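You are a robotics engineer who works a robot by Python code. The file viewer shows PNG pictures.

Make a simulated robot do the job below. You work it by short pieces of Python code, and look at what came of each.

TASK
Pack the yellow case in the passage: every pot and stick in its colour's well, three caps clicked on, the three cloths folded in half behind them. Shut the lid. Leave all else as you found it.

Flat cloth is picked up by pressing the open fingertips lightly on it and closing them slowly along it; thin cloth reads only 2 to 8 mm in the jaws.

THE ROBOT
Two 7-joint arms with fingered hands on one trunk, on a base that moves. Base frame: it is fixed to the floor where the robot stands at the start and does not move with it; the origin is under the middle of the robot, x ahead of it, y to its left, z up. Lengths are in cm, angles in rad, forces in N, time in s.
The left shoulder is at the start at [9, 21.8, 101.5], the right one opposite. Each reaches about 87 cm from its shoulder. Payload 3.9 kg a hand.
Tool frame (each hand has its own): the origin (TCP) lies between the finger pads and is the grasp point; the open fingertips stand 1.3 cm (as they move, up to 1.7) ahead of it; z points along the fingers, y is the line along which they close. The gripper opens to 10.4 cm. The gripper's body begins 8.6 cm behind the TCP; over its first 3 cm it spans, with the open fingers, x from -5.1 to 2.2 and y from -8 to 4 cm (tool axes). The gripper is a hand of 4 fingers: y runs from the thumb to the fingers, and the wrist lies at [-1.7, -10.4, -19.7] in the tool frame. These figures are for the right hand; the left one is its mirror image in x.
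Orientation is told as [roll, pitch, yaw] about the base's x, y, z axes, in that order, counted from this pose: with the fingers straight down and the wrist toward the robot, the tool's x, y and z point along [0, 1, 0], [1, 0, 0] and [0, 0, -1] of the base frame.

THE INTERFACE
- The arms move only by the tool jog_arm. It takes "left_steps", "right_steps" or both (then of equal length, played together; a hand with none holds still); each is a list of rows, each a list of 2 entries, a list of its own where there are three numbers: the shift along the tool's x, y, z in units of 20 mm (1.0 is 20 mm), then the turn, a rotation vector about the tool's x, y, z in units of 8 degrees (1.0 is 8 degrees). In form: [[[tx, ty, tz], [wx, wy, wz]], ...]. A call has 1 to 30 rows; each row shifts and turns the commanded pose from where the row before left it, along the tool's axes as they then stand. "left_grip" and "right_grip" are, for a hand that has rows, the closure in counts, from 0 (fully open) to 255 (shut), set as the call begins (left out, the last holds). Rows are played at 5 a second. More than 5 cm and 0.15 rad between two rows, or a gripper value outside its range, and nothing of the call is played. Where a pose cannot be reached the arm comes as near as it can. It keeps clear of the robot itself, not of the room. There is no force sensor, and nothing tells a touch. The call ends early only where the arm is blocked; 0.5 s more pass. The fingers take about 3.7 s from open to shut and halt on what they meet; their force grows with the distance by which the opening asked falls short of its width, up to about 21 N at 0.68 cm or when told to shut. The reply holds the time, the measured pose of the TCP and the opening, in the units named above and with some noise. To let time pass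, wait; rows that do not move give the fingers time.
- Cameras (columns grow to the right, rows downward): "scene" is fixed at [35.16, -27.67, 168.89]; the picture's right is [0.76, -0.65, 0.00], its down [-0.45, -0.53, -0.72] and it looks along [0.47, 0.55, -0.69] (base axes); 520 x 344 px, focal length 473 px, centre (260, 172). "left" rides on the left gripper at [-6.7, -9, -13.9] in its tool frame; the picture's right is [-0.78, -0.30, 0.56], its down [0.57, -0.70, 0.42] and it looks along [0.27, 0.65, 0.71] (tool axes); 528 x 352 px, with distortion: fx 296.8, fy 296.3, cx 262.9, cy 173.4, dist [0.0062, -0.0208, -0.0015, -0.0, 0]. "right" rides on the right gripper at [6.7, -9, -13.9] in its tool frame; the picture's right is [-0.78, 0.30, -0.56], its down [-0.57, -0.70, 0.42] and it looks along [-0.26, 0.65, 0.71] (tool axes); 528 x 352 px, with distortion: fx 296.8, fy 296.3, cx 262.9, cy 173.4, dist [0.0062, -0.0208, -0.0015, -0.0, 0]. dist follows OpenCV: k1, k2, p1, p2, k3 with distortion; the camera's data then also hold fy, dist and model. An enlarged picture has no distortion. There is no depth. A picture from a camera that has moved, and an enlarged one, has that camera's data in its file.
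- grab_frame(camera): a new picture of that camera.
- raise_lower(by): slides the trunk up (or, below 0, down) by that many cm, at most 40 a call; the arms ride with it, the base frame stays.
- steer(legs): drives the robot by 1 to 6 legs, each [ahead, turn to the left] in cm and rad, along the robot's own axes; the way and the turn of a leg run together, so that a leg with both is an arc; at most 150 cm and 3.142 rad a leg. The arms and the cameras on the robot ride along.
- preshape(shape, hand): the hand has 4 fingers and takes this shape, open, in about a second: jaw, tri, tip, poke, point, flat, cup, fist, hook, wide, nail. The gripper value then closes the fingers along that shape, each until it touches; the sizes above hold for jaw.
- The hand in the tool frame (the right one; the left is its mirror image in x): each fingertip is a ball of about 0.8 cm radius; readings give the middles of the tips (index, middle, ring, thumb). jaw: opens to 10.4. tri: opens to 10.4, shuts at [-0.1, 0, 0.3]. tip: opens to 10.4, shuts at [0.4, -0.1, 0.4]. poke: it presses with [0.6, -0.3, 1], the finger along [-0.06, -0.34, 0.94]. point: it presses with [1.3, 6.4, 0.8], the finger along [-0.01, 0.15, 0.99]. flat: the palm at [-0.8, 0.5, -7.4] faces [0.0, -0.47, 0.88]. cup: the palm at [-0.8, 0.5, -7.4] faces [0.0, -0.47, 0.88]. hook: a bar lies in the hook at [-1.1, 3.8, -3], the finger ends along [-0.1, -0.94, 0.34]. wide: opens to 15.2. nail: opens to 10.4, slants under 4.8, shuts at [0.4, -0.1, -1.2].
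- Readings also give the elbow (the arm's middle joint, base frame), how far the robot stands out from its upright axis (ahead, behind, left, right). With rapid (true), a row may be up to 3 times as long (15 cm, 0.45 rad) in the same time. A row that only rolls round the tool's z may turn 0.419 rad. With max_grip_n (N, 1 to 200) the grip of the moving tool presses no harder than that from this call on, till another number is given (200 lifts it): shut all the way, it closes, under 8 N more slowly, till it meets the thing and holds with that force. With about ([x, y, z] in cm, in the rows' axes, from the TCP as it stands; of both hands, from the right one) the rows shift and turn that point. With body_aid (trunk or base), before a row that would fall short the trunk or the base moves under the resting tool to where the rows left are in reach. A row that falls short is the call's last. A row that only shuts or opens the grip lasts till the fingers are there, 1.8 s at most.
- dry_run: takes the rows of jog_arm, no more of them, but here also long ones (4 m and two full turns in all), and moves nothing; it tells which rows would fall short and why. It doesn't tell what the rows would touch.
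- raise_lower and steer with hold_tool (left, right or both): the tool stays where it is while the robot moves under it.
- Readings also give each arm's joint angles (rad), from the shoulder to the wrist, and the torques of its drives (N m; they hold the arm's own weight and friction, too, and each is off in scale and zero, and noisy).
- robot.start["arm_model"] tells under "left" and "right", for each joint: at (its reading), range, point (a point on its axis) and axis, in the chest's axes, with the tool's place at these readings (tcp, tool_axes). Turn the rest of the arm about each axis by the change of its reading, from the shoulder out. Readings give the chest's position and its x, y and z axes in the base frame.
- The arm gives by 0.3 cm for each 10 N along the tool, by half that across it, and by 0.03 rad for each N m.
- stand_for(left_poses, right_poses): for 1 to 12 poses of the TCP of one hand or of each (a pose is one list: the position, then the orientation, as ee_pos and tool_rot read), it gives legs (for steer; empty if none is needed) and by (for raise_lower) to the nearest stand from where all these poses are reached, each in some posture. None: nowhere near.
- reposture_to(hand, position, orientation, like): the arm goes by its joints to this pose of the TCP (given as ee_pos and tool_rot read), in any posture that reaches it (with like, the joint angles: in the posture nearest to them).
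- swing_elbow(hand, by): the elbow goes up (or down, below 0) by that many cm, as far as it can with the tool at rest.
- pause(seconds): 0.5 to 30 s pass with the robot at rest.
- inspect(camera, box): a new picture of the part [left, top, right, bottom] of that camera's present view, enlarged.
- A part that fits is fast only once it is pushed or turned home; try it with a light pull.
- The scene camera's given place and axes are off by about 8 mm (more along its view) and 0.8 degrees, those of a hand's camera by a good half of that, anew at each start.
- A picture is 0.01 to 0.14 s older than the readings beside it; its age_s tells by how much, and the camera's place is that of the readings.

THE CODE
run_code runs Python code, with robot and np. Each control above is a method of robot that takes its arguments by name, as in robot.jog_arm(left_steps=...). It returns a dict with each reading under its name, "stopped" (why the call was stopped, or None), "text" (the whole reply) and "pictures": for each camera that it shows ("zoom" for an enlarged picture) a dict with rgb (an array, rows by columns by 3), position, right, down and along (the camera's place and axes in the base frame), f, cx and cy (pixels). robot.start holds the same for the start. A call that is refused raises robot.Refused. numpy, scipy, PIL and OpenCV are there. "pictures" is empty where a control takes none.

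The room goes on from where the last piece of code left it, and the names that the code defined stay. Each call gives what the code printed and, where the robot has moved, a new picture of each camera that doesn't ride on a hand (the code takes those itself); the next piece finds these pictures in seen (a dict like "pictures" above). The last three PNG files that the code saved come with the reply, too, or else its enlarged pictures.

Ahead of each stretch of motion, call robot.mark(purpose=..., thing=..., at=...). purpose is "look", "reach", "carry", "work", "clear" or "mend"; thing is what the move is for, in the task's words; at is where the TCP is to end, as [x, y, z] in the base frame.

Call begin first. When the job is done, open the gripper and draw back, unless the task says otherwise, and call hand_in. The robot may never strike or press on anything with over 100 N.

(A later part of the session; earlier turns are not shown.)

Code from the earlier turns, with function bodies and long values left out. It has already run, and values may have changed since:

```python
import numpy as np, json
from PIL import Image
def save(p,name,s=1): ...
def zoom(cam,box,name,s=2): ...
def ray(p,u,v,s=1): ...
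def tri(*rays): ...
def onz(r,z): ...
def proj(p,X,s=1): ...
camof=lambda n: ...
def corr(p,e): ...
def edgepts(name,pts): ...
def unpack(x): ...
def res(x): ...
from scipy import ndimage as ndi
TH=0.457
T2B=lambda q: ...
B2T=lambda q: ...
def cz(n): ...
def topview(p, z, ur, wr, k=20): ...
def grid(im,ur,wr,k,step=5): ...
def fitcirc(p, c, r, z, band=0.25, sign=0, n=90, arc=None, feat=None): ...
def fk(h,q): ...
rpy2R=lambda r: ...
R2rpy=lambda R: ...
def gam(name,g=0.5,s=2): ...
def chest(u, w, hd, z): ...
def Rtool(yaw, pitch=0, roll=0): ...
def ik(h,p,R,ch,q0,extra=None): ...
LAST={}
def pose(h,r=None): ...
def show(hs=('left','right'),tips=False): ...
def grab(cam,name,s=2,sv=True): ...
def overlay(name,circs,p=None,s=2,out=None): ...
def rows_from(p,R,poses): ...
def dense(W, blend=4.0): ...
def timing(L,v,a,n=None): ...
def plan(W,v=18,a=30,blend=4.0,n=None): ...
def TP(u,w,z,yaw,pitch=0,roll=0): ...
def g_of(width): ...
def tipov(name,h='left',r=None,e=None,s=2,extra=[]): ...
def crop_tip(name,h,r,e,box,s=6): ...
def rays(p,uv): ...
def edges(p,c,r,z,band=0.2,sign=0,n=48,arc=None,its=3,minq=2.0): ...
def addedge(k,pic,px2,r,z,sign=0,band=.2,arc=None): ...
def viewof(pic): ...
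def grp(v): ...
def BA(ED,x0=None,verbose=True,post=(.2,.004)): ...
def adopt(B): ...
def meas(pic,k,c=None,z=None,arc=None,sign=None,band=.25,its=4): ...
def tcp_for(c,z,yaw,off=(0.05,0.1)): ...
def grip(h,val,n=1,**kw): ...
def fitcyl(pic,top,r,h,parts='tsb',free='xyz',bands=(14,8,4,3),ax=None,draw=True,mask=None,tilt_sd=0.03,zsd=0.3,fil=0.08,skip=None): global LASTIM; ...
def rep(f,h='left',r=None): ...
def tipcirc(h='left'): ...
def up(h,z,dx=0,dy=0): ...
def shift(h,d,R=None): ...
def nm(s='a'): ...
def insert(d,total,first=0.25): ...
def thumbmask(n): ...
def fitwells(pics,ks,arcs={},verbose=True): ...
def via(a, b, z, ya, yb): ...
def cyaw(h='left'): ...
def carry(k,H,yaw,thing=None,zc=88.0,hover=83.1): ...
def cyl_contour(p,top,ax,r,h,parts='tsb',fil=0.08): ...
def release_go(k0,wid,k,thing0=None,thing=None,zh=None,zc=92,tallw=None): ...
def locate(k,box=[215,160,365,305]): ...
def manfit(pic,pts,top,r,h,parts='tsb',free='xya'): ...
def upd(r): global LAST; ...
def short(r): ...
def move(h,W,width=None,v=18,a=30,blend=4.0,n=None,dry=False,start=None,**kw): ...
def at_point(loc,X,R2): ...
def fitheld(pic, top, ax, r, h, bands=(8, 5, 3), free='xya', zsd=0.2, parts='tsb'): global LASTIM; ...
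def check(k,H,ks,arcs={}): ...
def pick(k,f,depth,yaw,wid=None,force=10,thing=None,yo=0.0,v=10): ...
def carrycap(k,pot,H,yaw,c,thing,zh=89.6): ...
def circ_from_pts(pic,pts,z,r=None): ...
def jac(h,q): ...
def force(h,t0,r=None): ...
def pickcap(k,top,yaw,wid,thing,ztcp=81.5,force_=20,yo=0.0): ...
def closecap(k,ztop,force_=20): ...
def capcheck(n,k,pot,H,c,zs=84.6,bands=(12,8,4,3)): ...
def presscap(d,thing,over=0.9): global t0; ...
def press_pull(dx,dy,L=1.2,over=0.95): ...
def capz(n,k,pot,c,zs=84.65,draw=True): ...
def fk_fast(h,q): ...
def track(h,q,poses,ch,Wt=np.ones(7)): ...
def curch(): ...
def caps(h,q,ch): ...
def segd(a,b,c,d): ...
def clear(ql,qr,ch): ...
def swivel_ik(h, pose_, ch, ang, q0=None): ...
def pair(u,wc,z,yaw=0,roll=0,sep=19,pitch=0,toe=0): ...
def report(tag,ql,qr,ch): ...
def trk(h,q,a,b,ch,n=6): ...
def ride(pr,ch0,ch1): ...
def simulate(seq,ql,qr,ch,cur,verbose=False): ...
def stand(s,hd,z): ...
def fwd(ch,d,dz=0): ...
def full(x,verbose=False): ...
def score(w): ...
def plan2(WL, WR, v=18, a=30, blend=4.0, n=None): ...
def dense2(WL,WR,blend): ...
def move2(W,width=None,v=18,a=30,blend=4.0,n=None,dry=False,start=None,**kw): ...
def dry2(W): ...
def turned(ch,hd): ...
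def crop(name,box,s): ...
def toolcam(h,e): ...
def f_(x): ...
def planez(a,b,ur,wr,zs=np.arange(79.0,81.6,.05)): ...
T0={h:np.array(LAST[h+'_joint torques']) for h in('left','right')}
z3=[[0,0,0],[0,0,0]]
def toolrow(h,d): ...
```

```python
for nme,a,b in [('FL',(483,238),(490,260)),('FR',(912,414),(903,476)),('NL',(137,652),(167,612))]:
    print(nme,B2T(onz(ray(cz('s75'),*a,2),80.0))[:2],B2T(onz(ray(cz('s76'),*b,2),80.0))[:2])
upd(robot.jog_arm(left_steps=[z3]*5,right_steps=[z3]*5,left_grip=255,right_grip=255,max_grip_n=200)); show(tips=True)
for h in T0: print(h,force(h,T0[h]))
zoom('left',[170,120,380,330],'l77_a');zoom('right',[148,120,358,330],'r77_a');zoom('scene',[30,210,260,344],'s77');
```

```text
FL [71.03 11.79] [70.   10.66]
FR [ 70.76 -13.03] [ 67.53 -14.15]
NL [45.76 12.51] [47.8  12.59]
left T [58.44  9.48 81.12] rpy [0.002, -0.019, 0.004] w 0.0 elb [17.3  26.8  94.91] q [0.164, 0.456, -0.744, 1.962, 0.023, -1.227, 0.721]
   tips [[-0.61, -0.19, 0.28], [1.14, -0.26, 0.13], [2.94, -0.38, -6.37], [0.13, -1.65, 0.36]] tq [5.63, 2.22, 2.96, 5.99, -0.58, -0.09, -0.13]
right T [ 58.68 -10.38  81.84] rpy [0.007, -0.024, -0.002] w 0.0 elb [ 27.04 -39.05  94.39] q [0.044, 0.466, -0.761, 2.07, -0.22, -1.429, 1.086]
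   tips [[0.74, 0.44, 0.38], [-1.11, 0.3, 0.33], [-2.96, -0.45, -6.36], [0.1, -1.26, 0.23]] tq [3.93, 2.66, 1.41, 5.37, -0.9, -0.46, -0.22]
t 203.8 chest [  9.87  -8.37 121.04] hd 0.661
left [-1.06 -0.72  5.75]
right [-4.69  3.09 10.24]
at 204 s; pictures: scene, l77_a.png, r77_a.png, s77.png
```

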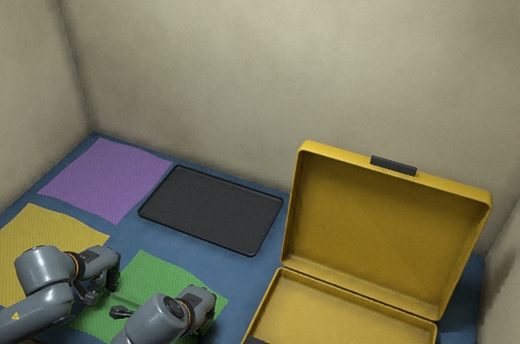

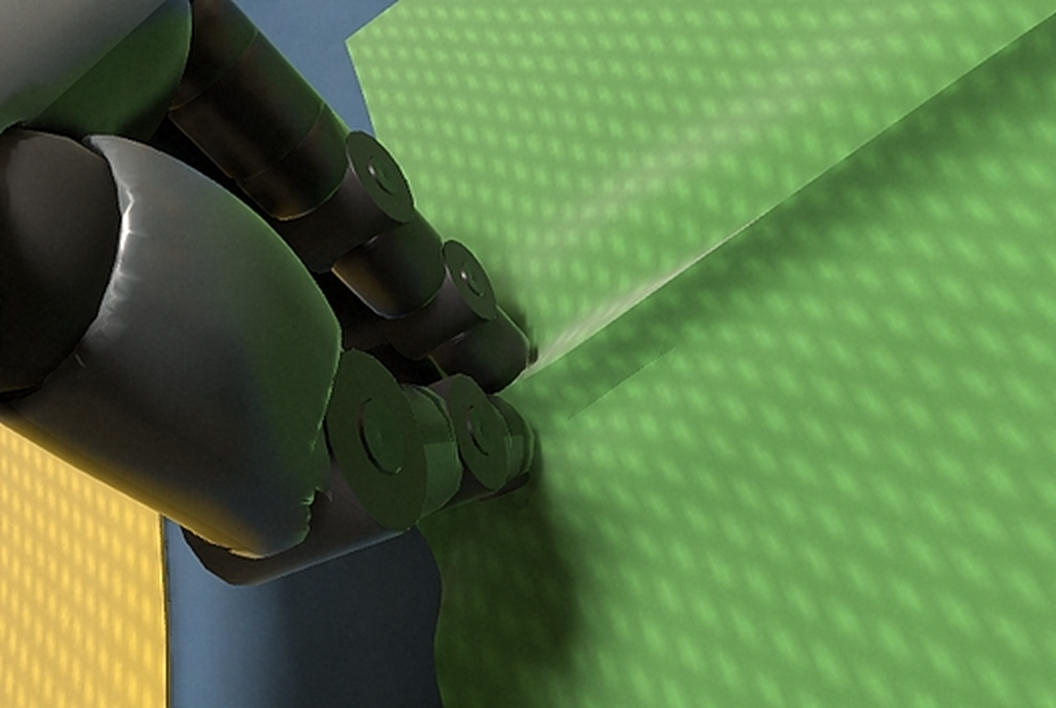

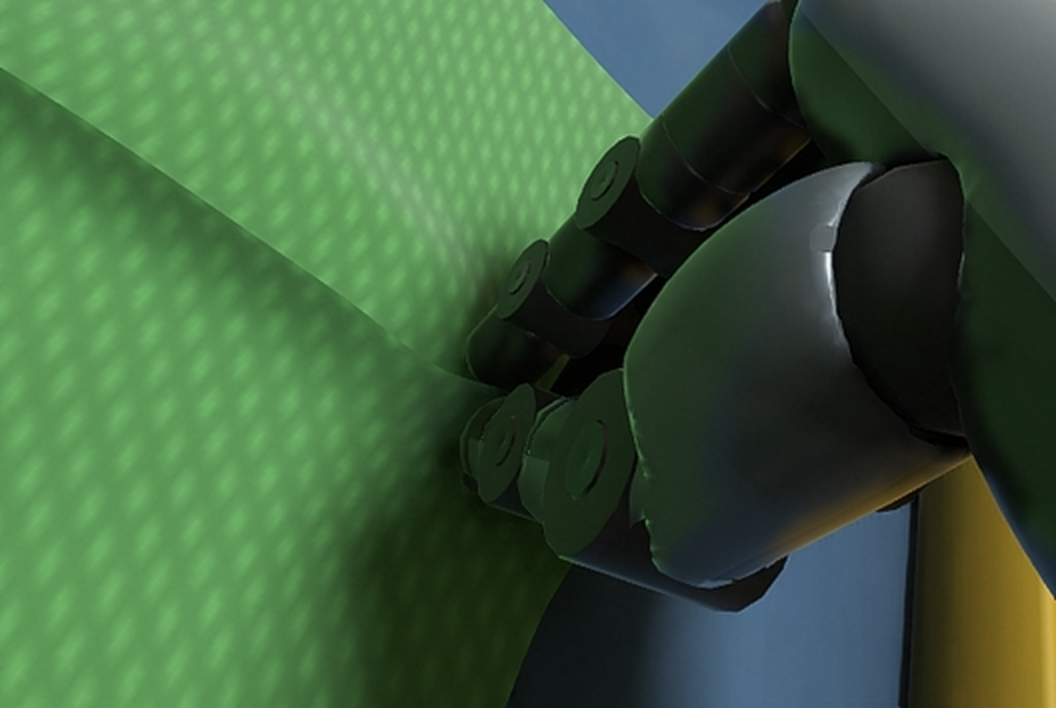

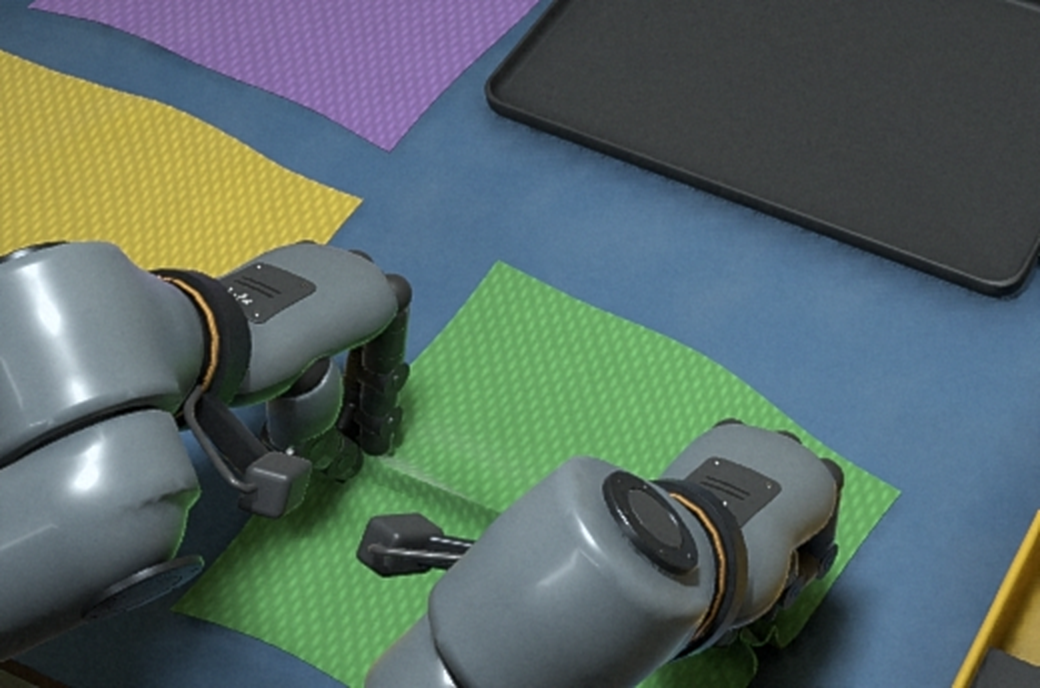

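```python
robot.mark(purpose='work',thing='green cloth',at=shift('left',[0,0,14])[0].tolist())
move2([(shift('left',[0,0,4.3]),shift('right',[0,0,4.3]))],v=5,a=10); show(tips=True)
grab('left','l78');grab('right','r78');zoom('scene',[30,210,260,344],'s78');
```

```text
left T [58.51  9.45 84.91] rpy [0.005, -0.016, 0.004] w 0.0 elb [18.39 27.41 95.4 ] q [0.202, 0.471, -0.723, 2.049, 0.068, -1.337, 0.714]
   tips [[-0.69, -0.22, 0.33], [1.14, -0.26, 0.13], [2.94, -0.38, -6.37], [-0.01, -1.62, 0.33]] tq [8.57, 1.66, 5.22, 8.43, -1.41, 0.46, -0.03]
right T [ 58.69 -10.53  85.66] rpy [0.0, -0.019, -0.003] w 0.0 elb [ 27.97 -38.48  94.41] q [0.073, 0.454, -0.731, 2.157, -0.188, -1.546, 1.035]
   tips [[0.73, 0.48, 0.47], [-1.05, 0.21, 0.31], [-2.96, -0.45, -6.36], [0.15, -1.22, 0.17]] tq [8.96, -0.02, 2.23, 10.93, -1.94, 0.18, -0.02]
t 205.7 chest [ 10.08  -8.37 121.  ] hd 0.661
at 206 s; pictures: scene, l78.png, r78.png, s78.png
```

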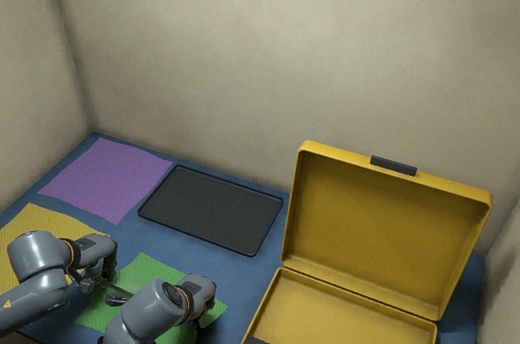

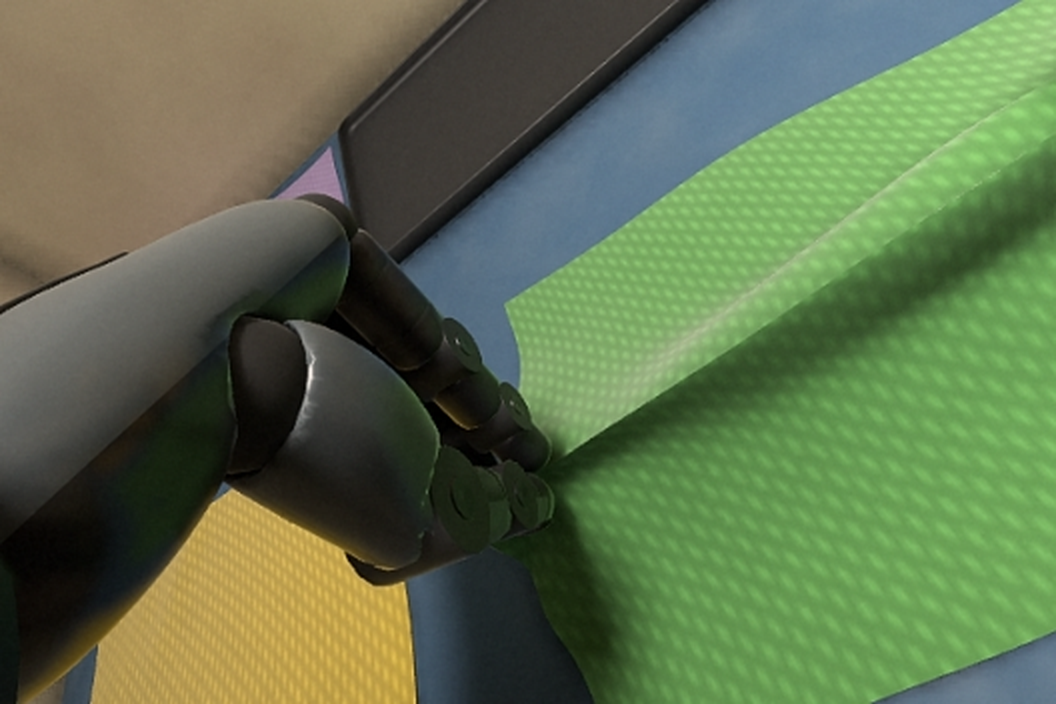

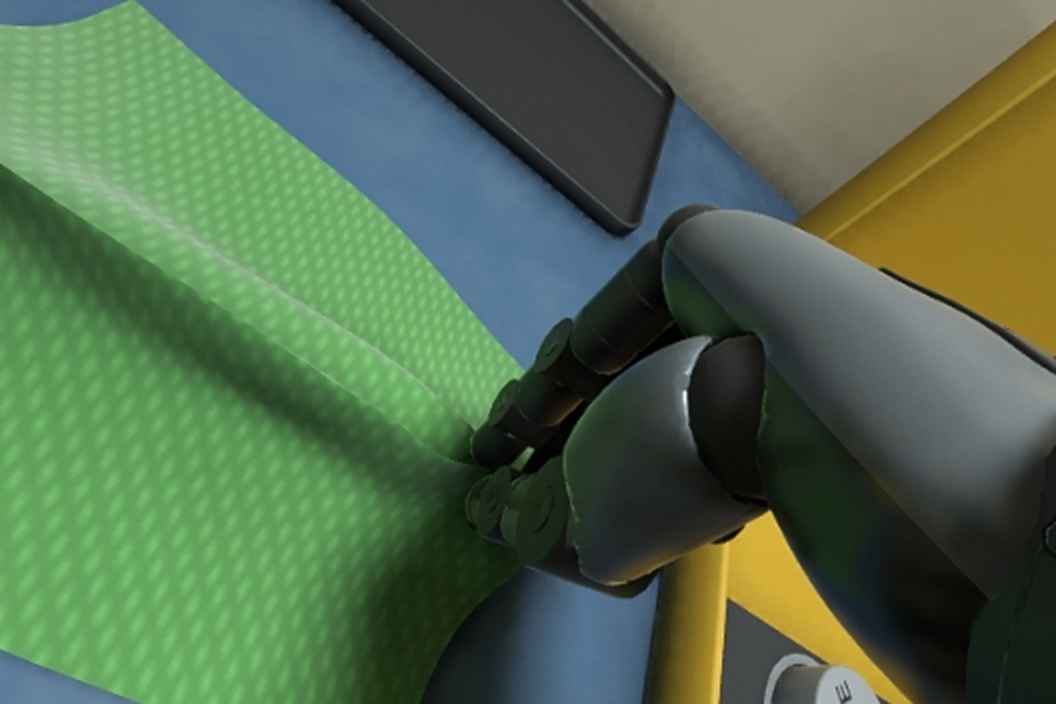

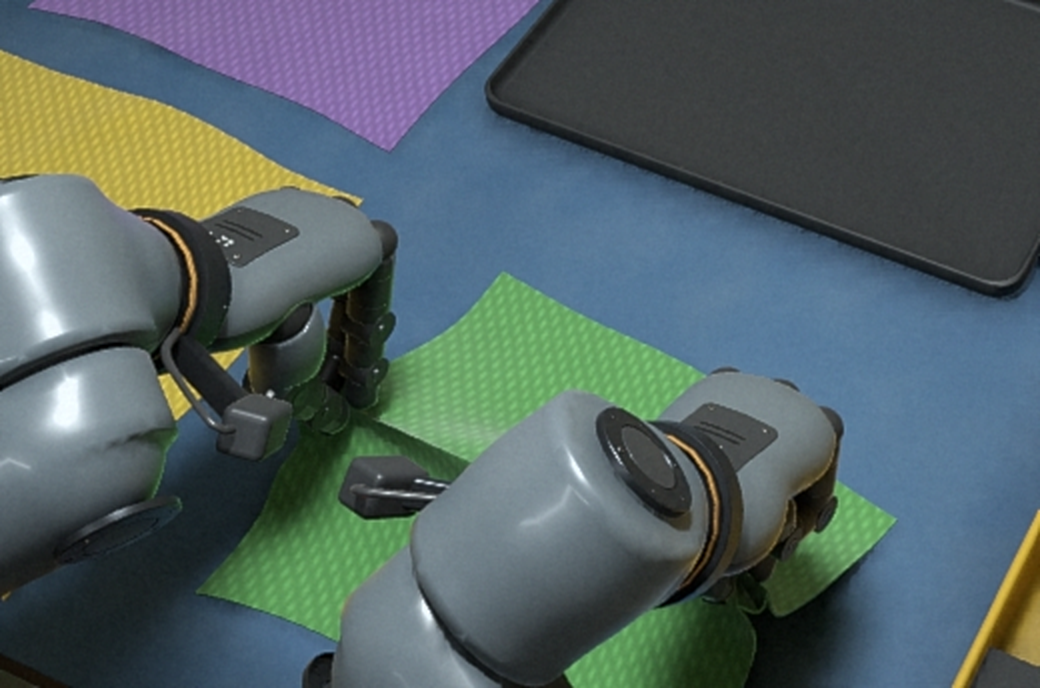

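```python
move2([(shift('left',[.3,0,11]),shift('right',[0,0,11]))],v=9,a=12); show(tips=True)
grab('left','l79');grab('right','r79');zoom('scene',[30,180,260,344],'s79');
```

```text
left T [58.81  9.46 95.88] rpy [0.004, -0.016, 0.004] w 0.0 elb [23.24 27.12 96.81] q [0.358, 0.435, -0.609, 2.204, 0.201, -1.642, 0.675]
   tips [[-0.69, -0.22, 0.33], [1.14, -0.26, 0.13], [2.94, -0.38, -6.37], [-0.01, -1.62, 0.33]] tq [9.67, 1.71, 5.47, 7.29, -1.36, 0.37, -0.06]
right T [ 58.72 -10.54  96.58] rpy [0.002, -0.019, -0.006] w 0.0 elb [ 32.84 -35.43  95.1 ] q [0.246, 0.386, -0.634, 2.32, -0.086, -1.874, 0.934]
   tips [[0.73, 0.48, 0.47], [-1.05, 0.21, 0.31], [-2.96, -0.45, -6.36], [0.15, -1.22, 0.17]] tq [10.57, -0.07, 2.31, 9.1, -1.73, 0.22, -0.08]
t 208.0 chest [ 10.09  -8.38 121.05] hd 0.661
at 209 s; pictures: scene, l79.png, r79.png, s79.png
```

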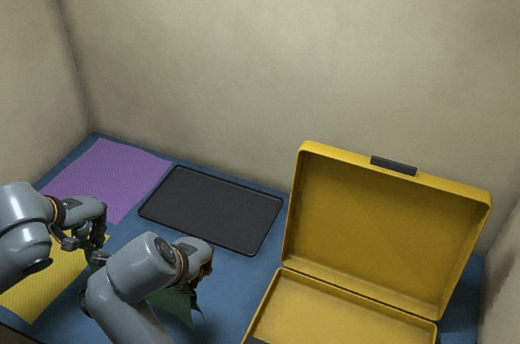

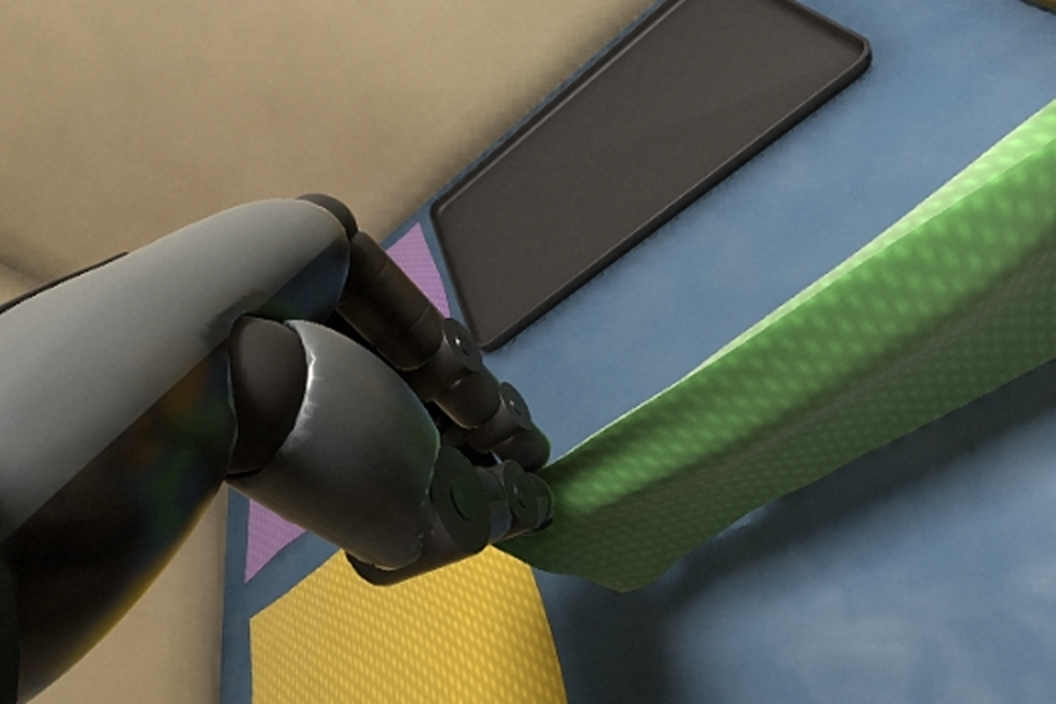

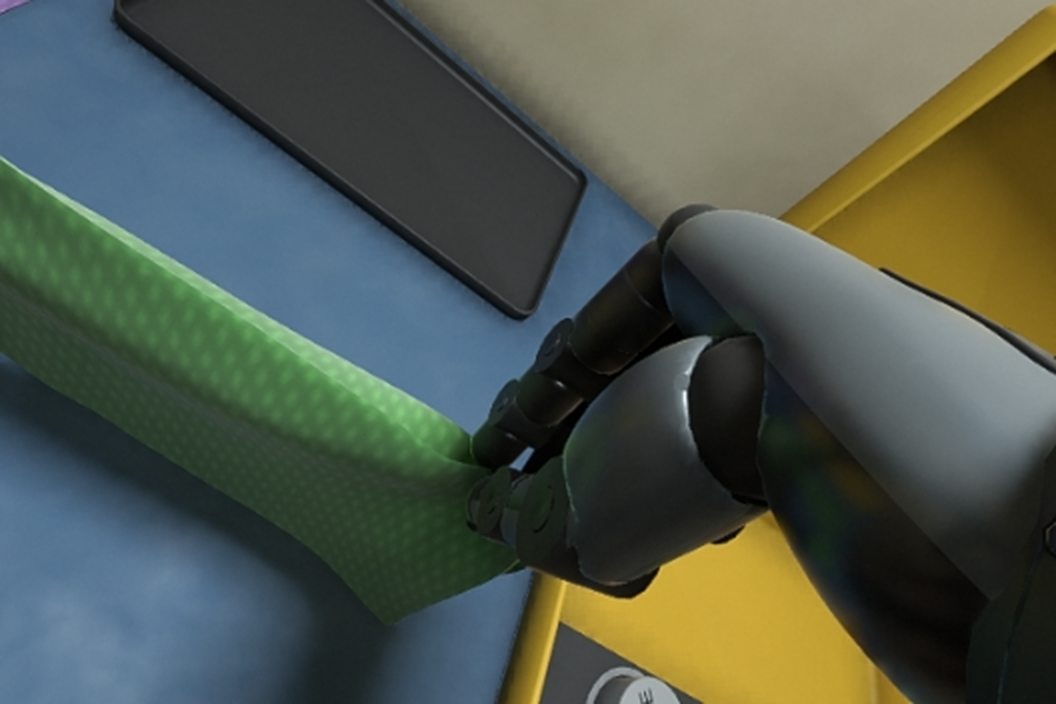

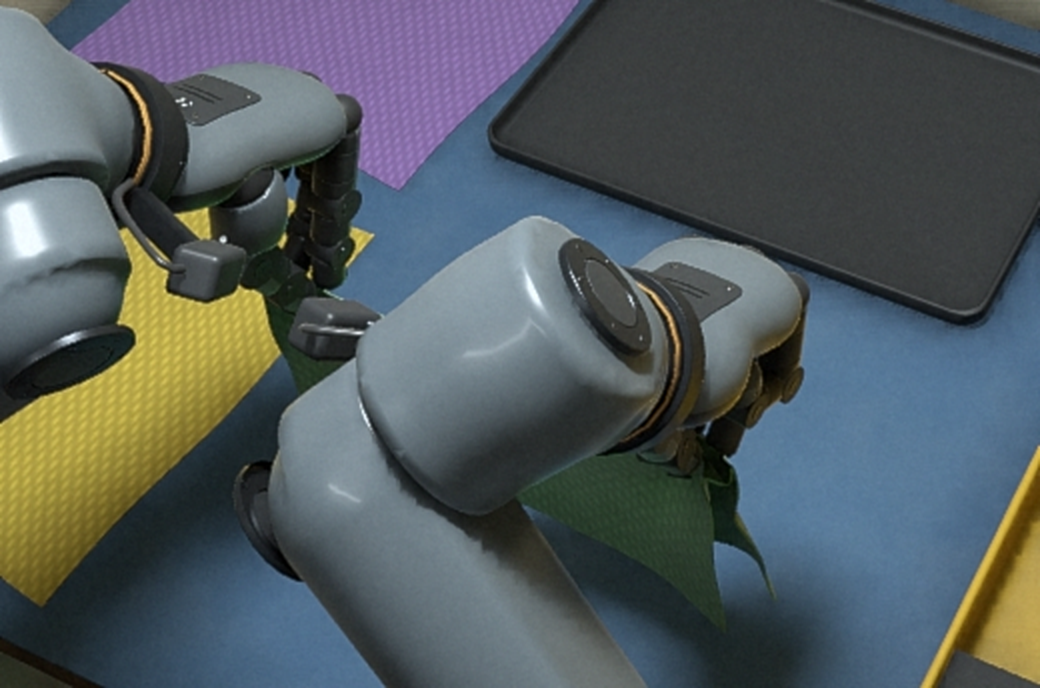

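```python
X_,e=tri(ray(cz('r79'),390,626,2),ray(cz('s79'),724,630,2));print('near right',B2T(X_),e)
def onu(r,u):
    o,d=B2T(r[0]),B2T(r[1]); return o+d*(u-o[0])/d[0]
for u in(57,58,59): print(u,'NL',onu(ray(cz('l79'),626,592,2),u),'NR',onu(ray(cz('r79'),390,626,2),u),'mid',onu(ray(cz('l79'),900,440,2),u),onu(ray(cz('r79'),100,415,2),u))
for u in(59,60,61): print(u,'FR',onu(ray(cz('s79'),776,600,2),u),'NRs',onu(ray(cz('s79'),724,630,2),u-2))
```

```text
near right [ 55.88 -12.66  85.2 ] [0.34, 0.34]
57 NL [57.   11.54 85.32] NR [ 57.   -13.79  82.24] mid [57.   -0.65 85.03] [57.    0.52 88.08]
58 NL [58.   12.72 82.26] NR [ 58.   -15.11  78.4 ] mid [58.   -1.01 81.94] [58.    1.12 85.03]
59 NL [59.   13.89 79.21] NR [ 59.   -16.43  74.57] mid [59.   -1.36 78.84] [59.    1.72 81.98]
59 FR [ 59.   -13.22  82.54] NRs [ 57.   -11.47  81.75]
60 FR [ 60.   -12.53  80.35] NRs [ 58.   -10.7   79.41]
61 FR [ 61.   -11.84  78.15] NRs [59.   -9.94 77.08]
at 209 s; pictures: none, as the robot has not moved
```

```python
DR=np.array([.35,0,.7])  # the right arm reads this much more than the left at the same true place
def pr(u,wc,z,yaw=0,roll=0,sep=20.1,pitch=-.018):
    l,r=pair(u,wc,z,yaw,roll,sep,pitch); return (l,(r[0]+T2B(DR),r[1]))
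def simnow(seq): 
    return simulate(seq,np.array(LAST['left_joint angles']),np.array(LAST['right_joint angles']),curch(),(pose('left'),pose('right')),True)[0]
def hd_now(): return np.arctan2(LAST['chest axes'][0][1],LAST['chest axes'][0][0])-TH
robot.mark(purpose='carry',thing='green cloth',at=pr(73.6,-38.6,82.3)[0][0].tolist())
upd(robot.steer(legs=[[0,-.22-hd_now()]],hold_tool='both')); show()
W=[pr(64.5,-7,98.5),pr(65,-34,98.5),pr(63.7,-38.6,94.5)]
simnow([('a',W[0]),('b',W[1]),('c',W[2]),('lay',pr(73.8,-38.6,82.2))])
print(dry2(W+[pr(73.8,-38.6,82.2)]).split('left fingertips')[0])
```

```text
left T [58.87  9.43 95.89] rpy [0.0, -0.017, 0.0] w 0.0 elb [23.26 24.46 94.91] q [-0.141, 0.464, -0.133, 2.506, 0.122, -1.682, 0.583]
right T [ 58.7 -10.6  96.6] rpy [-0.001, -0.018, -0.007] w 0.0 elb [ 29.17 -34.73  97.3 ] q [0.559, 0.108, -0.908, 1.977, 0.005, -1.758, 0.892]
t 213.9 chest [ 10.1   -8.39 121.01] hd 0.235
a        wallL=19.3 wallR=19.2 arms=2.3 low=88.0 bodyL=7.7 bodyR=4.9 jl=0.04 jr=0.26 err=-0.0 
        L [ 0.19  0.43 -0.26  2.31  0.1  -1.8   0.68] [33. 21. 95.] R [ 0.65  0.17 -0.71  1.9   0.15 -1.69  0.74] [ 32. -37.  99.] tcp [64.  3. 98.] [ 65. -17.  99.]
b        wallL=30.3 wallR=8.3 arms=2.3 low=92.3 bodyL=3.7 bodyR=8.2 jl=0.14 jr=0.33 err=-0.0 
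        L [ 0.69  0.04 -0.72  1.71 -0.1  -1.84  1.06] [ 41.   4. 100.] R [ 0.46  0.54 -0.2   1.92  0.54 -1.54  0.29] [ 25. -48. 100.] tcp [ 65. -24.  98.] [ 65. -44.  99.]
c        wallL=30.3 wallR=7.4 arms=2.3 low=91.9 bodyL=3.0 bodyR=8.6 jl=0.18 jr=0.49 err=-0.0 
        L [ 0.7  -0.03 -0.81  1.55 -0.13 -1.75  1.16] [ 40.   2. 100.] R [ 0.36  0.58 -0.13  1.88  0.58 -1.43  0.18] [ 22. -49.  99.] tcp [ 64. -29.  94.] [ 64. -49.  95.]
lay      wallL=30.4 wallR=8.2 arms=2.3 low=93.2 bodyL=3.0 bodyR=7.3 jl=0.33 jr=0.64 err=-0.0 
        L [ 0.81 -0.04 -0.82  0.98 -0.04 -1.26  1.23] [ 42.   1. 102.] R [ 0.58  0.43 -0.31  1.24  0.52 -1.02  0.08] [ 29. -45. 101.] tcp [ 74. -29.  82.] [ 74. -49.  83.]
every row is in reach
at 214 s; pictures: scene
```

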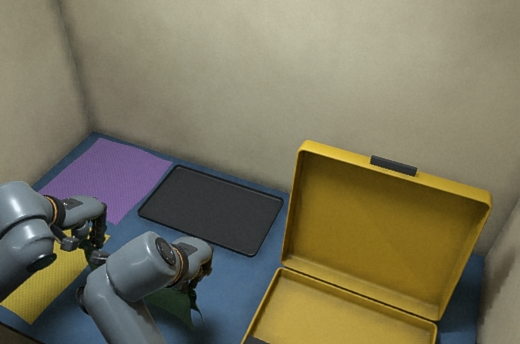

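```python
DR=np.array([0,0,.7])
W=[pr(64.5,-7,98.5),pr(65,-35,98.5),pr(64,-38.6,95)]
move2(W,v=14,a=14,blend=[5,3]); show()
grab('left','l80');grab('right','r80');zoom('scene',[230,200,450,344],'s80');
```

```text
left T [ 64.06 -28.52  95.02] rpy [0.003, -0.019, 0.006] w 0.0 elb [ 46.83   6.17 105.4 ] q [0.939, 0.227, -1.045, 1.637, 0.269, -1.754, 1.464]
right T [ 64.11 -48.62  95.69] rpy [-0.004, -0.018, 0.0] w 0.0 elb [ 20.96 -51.64 101.61] q [0.372, 0.714, -0.213, 1.897, 0.667, -1.368, 0.279]
t 218.4 chest [ 10.1   -8.4  120.99] hd 0.235
at 219 s; pictures: scene, l80.png, r80.png, s80.png
```

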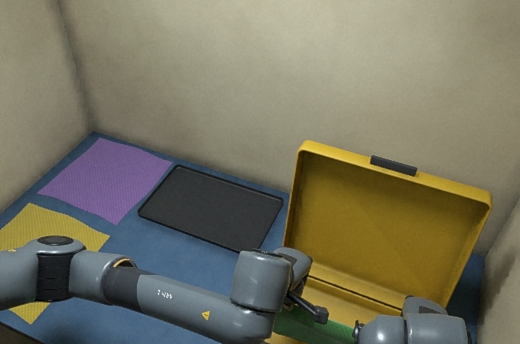

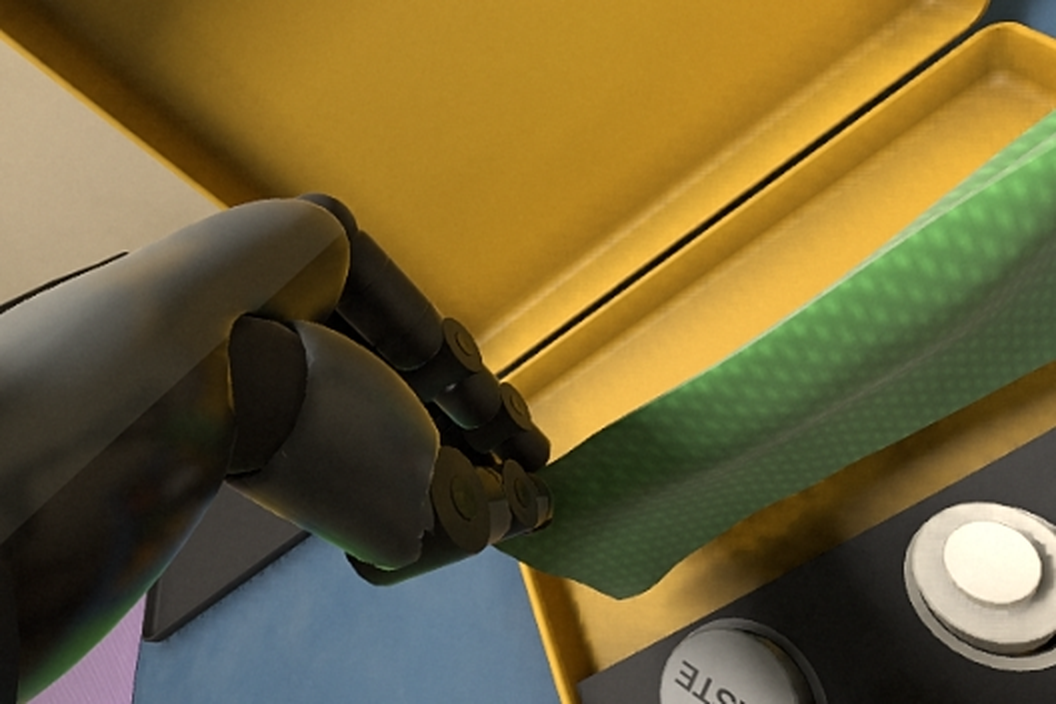

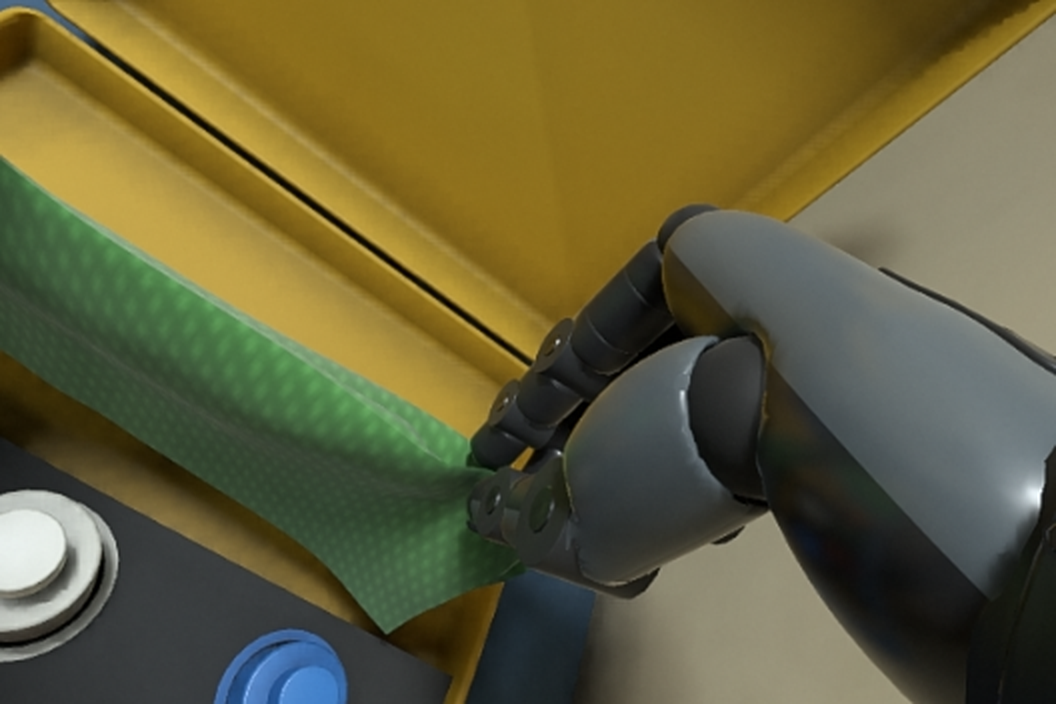

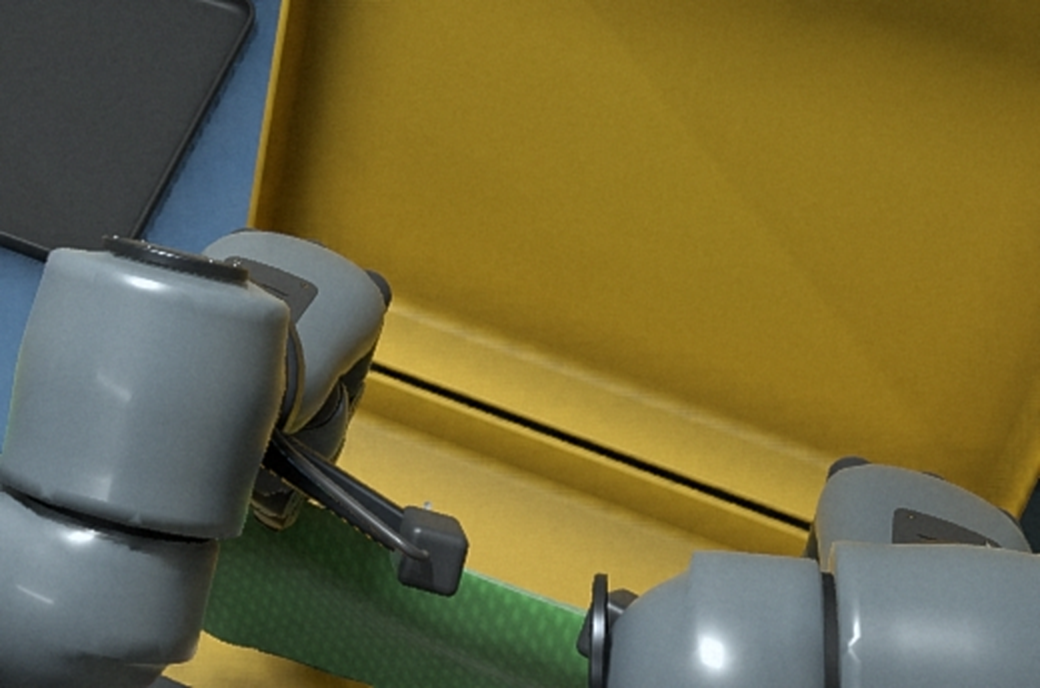

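```python
import inspect
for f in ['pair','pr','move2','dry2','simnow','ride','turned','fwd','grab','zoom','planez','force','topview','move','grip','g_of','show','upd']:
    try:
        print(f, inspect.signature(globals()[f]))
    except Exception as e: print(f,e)
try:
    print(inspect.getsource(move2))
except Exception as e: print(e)
show()
grab('scene','s_now'); grab('left','l_now'); grab('right','r_now')
```

```text
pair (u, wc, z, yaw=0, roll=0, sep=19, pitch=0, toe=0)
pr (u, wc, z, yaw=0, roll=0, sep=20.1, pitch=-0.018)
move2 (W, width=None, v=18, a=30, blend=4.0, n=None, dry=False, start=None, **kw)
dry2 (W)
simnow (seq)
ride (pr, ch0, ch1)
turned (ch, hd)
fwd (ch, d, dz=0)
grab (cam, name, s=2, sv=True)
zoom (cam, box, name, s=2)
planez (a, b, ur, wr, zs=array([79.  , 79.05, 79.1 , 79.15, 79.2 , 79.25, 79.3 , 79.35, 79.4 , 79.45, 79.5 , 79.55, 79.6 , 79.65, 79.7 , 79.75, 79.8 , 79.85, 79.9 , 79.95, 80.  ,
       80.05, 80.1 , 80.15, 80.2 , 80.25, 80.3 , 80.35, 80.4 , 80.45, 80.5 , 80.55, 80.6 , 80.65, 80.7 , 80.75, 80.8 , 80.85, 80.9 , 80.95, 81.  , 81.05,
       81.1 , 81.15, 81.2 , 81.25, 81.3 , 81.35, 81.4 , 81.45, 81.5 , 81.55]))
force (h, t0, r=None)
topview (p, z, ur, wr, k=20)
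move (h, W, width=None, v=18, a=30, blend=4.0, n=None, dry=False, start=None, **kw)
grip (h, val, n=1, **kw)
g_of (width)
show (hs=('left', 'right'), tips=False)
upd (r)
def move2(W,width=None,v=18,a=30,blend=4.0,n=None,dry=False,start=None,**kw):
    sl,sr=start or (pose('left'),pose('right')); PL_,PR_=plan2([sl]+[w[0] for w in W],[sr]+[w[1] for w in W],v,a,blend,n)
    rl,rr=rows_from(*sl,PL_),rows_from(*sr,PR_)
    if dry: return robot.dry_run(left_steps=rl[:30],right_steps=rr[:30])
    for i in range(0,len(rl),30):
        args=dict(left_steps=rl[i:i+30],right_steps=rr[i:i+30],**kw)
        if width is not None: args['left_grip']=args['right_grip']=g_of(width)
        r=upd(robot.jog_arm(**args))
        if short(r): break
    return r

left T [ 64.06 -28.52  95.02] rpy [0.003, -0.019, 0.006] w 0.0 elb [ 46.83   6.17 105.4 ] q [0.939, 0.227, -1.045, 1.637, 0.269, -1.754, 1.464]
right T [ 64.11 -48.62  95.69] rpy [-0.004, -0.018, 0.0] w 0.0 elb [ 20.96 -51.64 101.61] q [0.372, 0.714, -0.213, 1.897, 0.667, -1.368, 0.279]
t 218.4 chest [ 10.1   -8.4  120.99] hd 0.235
at 219 s; pictures: s_now.png, l_now.png, r_now.png
```

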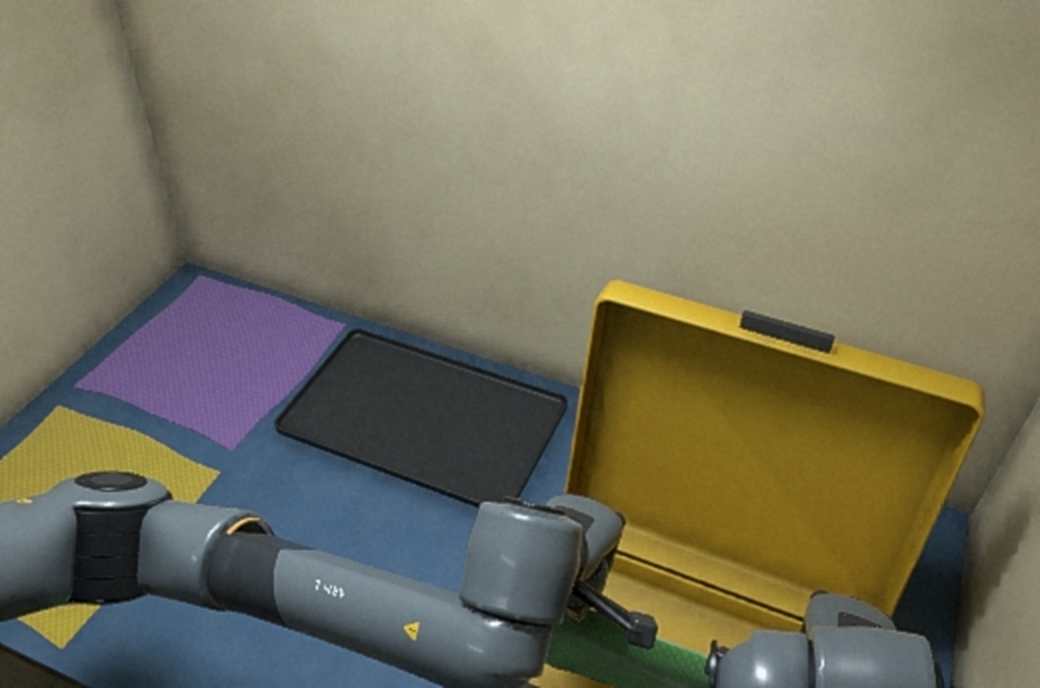

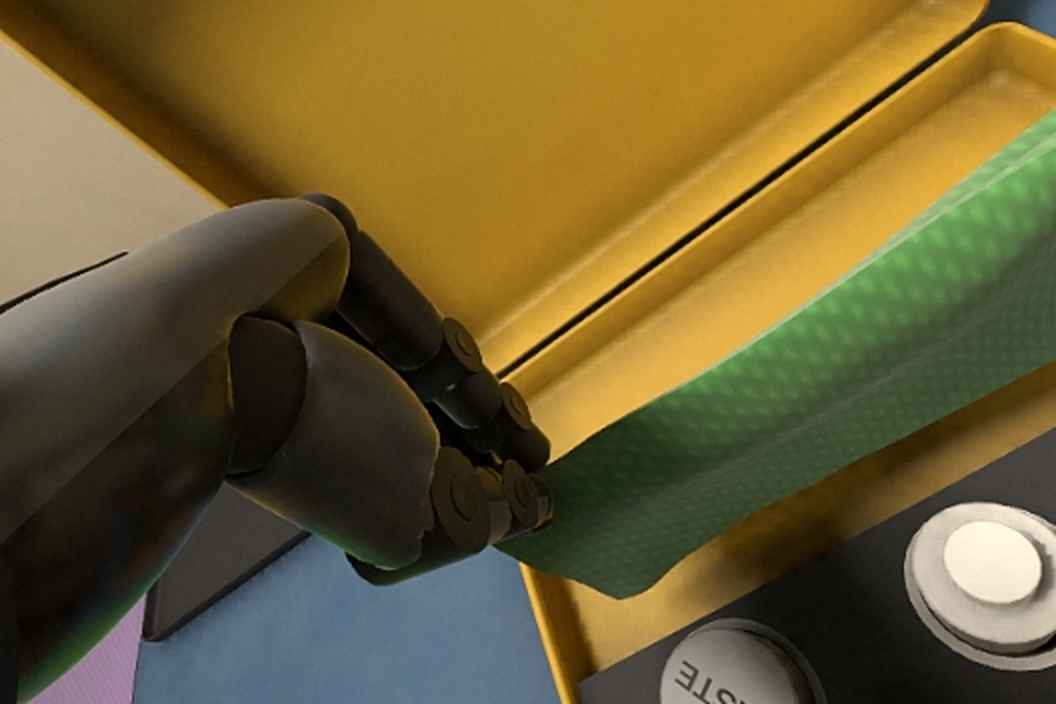

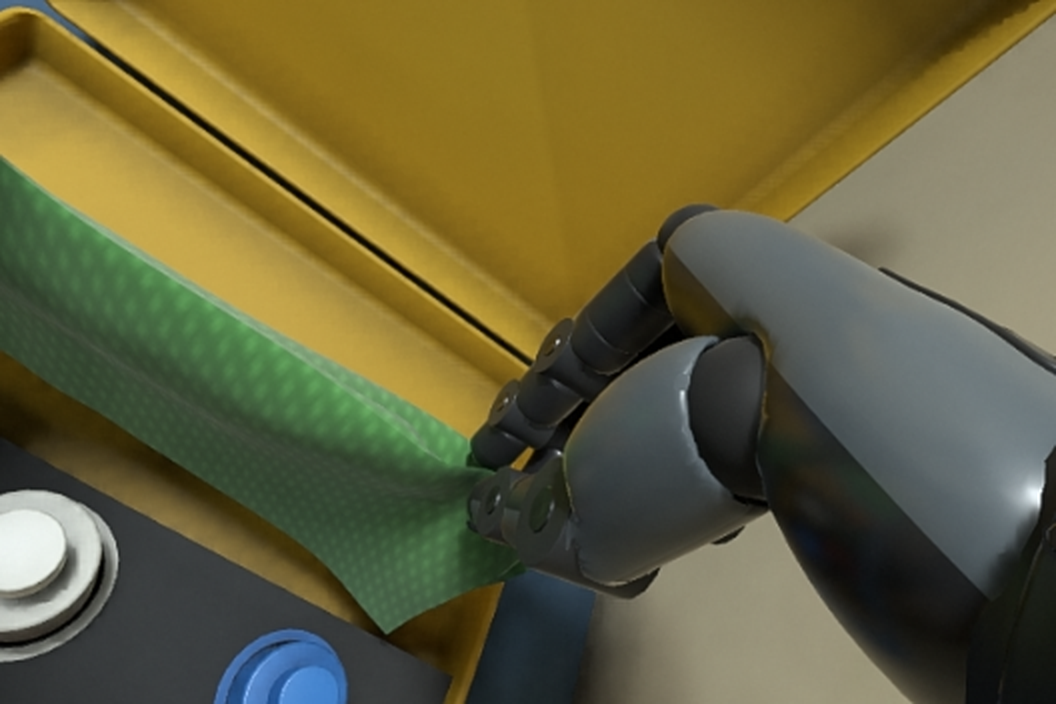

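```python
robot.mark(purpose='carry',thing='green cloth',at=[float(x) for x in T2B([74,-38.6,82.5])])
r=move2([pr(64.8,-38.6,93.2), pr(68.2,-38.6,90.0)],v=5,a=10,blend=1.5)
show()
grab('left','l_g1'); grab('right','r_g1')
```

```text
left T [ 68.17 -28.63  89.97] rpy [-0.006, -0.021, -0.003] w 0.0 elb [ 46.48   6.12 105.01] q [0.925, 0.22, -1.075, 1.452, 0.251, -1.555, 1.442]
right T [ 68.18 -48.69  90.69] rpy [0.004, -0.013, 0.0] w 0.0 elb [ 23.6  -50.14 101.31] q [0.447, 0.644, -0.302, 1.674, 0.623, -1.23, 0.236]
t 221.5 chest [ 10.08  -8.4  120.99] hd 0.235
at 222 s; pictures: scene, l_g1.png, r_g1.png
```

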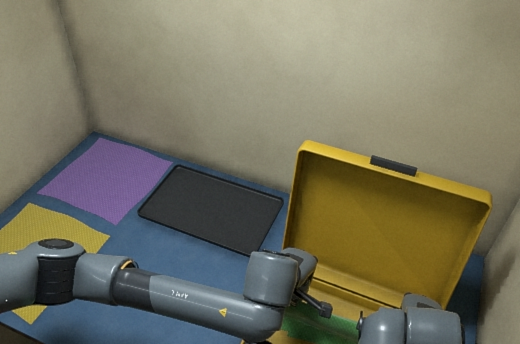

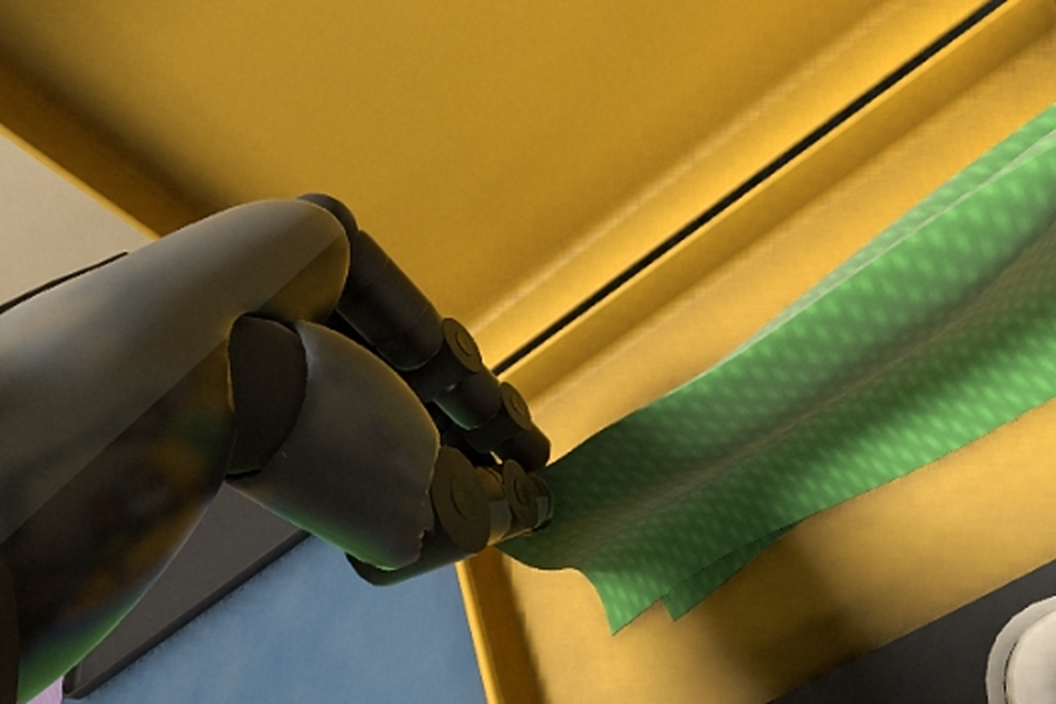

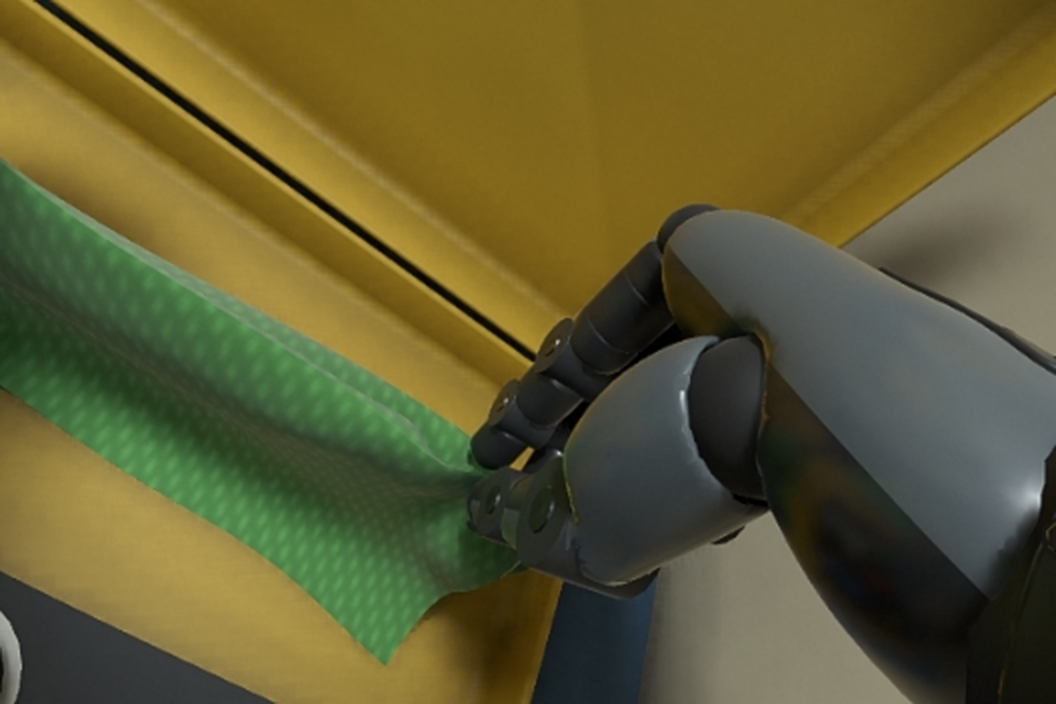

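```python
for n,pts in [('l_g1',[(612,635),(675,621),(800,522),(1050,405)]),('r_g1',[(386,664),(200,510),(5,390)])]:
    for uv in pts: print(n,uv,B2T(onz(ray(cz(n),*uv,2),80.6)))
ur,wr=(56,80),(-58,-19)
A=grid(topview(cz('l_g1'),80.6,ur,wr,20),ur,wr,20);Bq=grid(topview(cz('r_g1'),80.6,ur,wr,20),ur,wr,20)
Image.fromarray(np.vstack([A,Bq])).save('tv.png')
```

```text
l_g1 (612, 635) [ 64.89 -25.8   80.6 ]
l_g1 (675, 621) [ 64.26 -28.4   80.6 ]
l_g1 (800, 522) [ 65.16 -34.22  80.6 ]
l_g1 (1050, 405) [ 64.5  -42.71  80.6 ]
r_g1 (386, 664) [ 64.05 -50.96  80.6 ]
r_g1 (200, 510) [ 65.7  -42.01  80.6 ]
r_g1 (5, 390) [ 66.   -34.58  80.6 ]
at 222 s; pictures: tv.png
```

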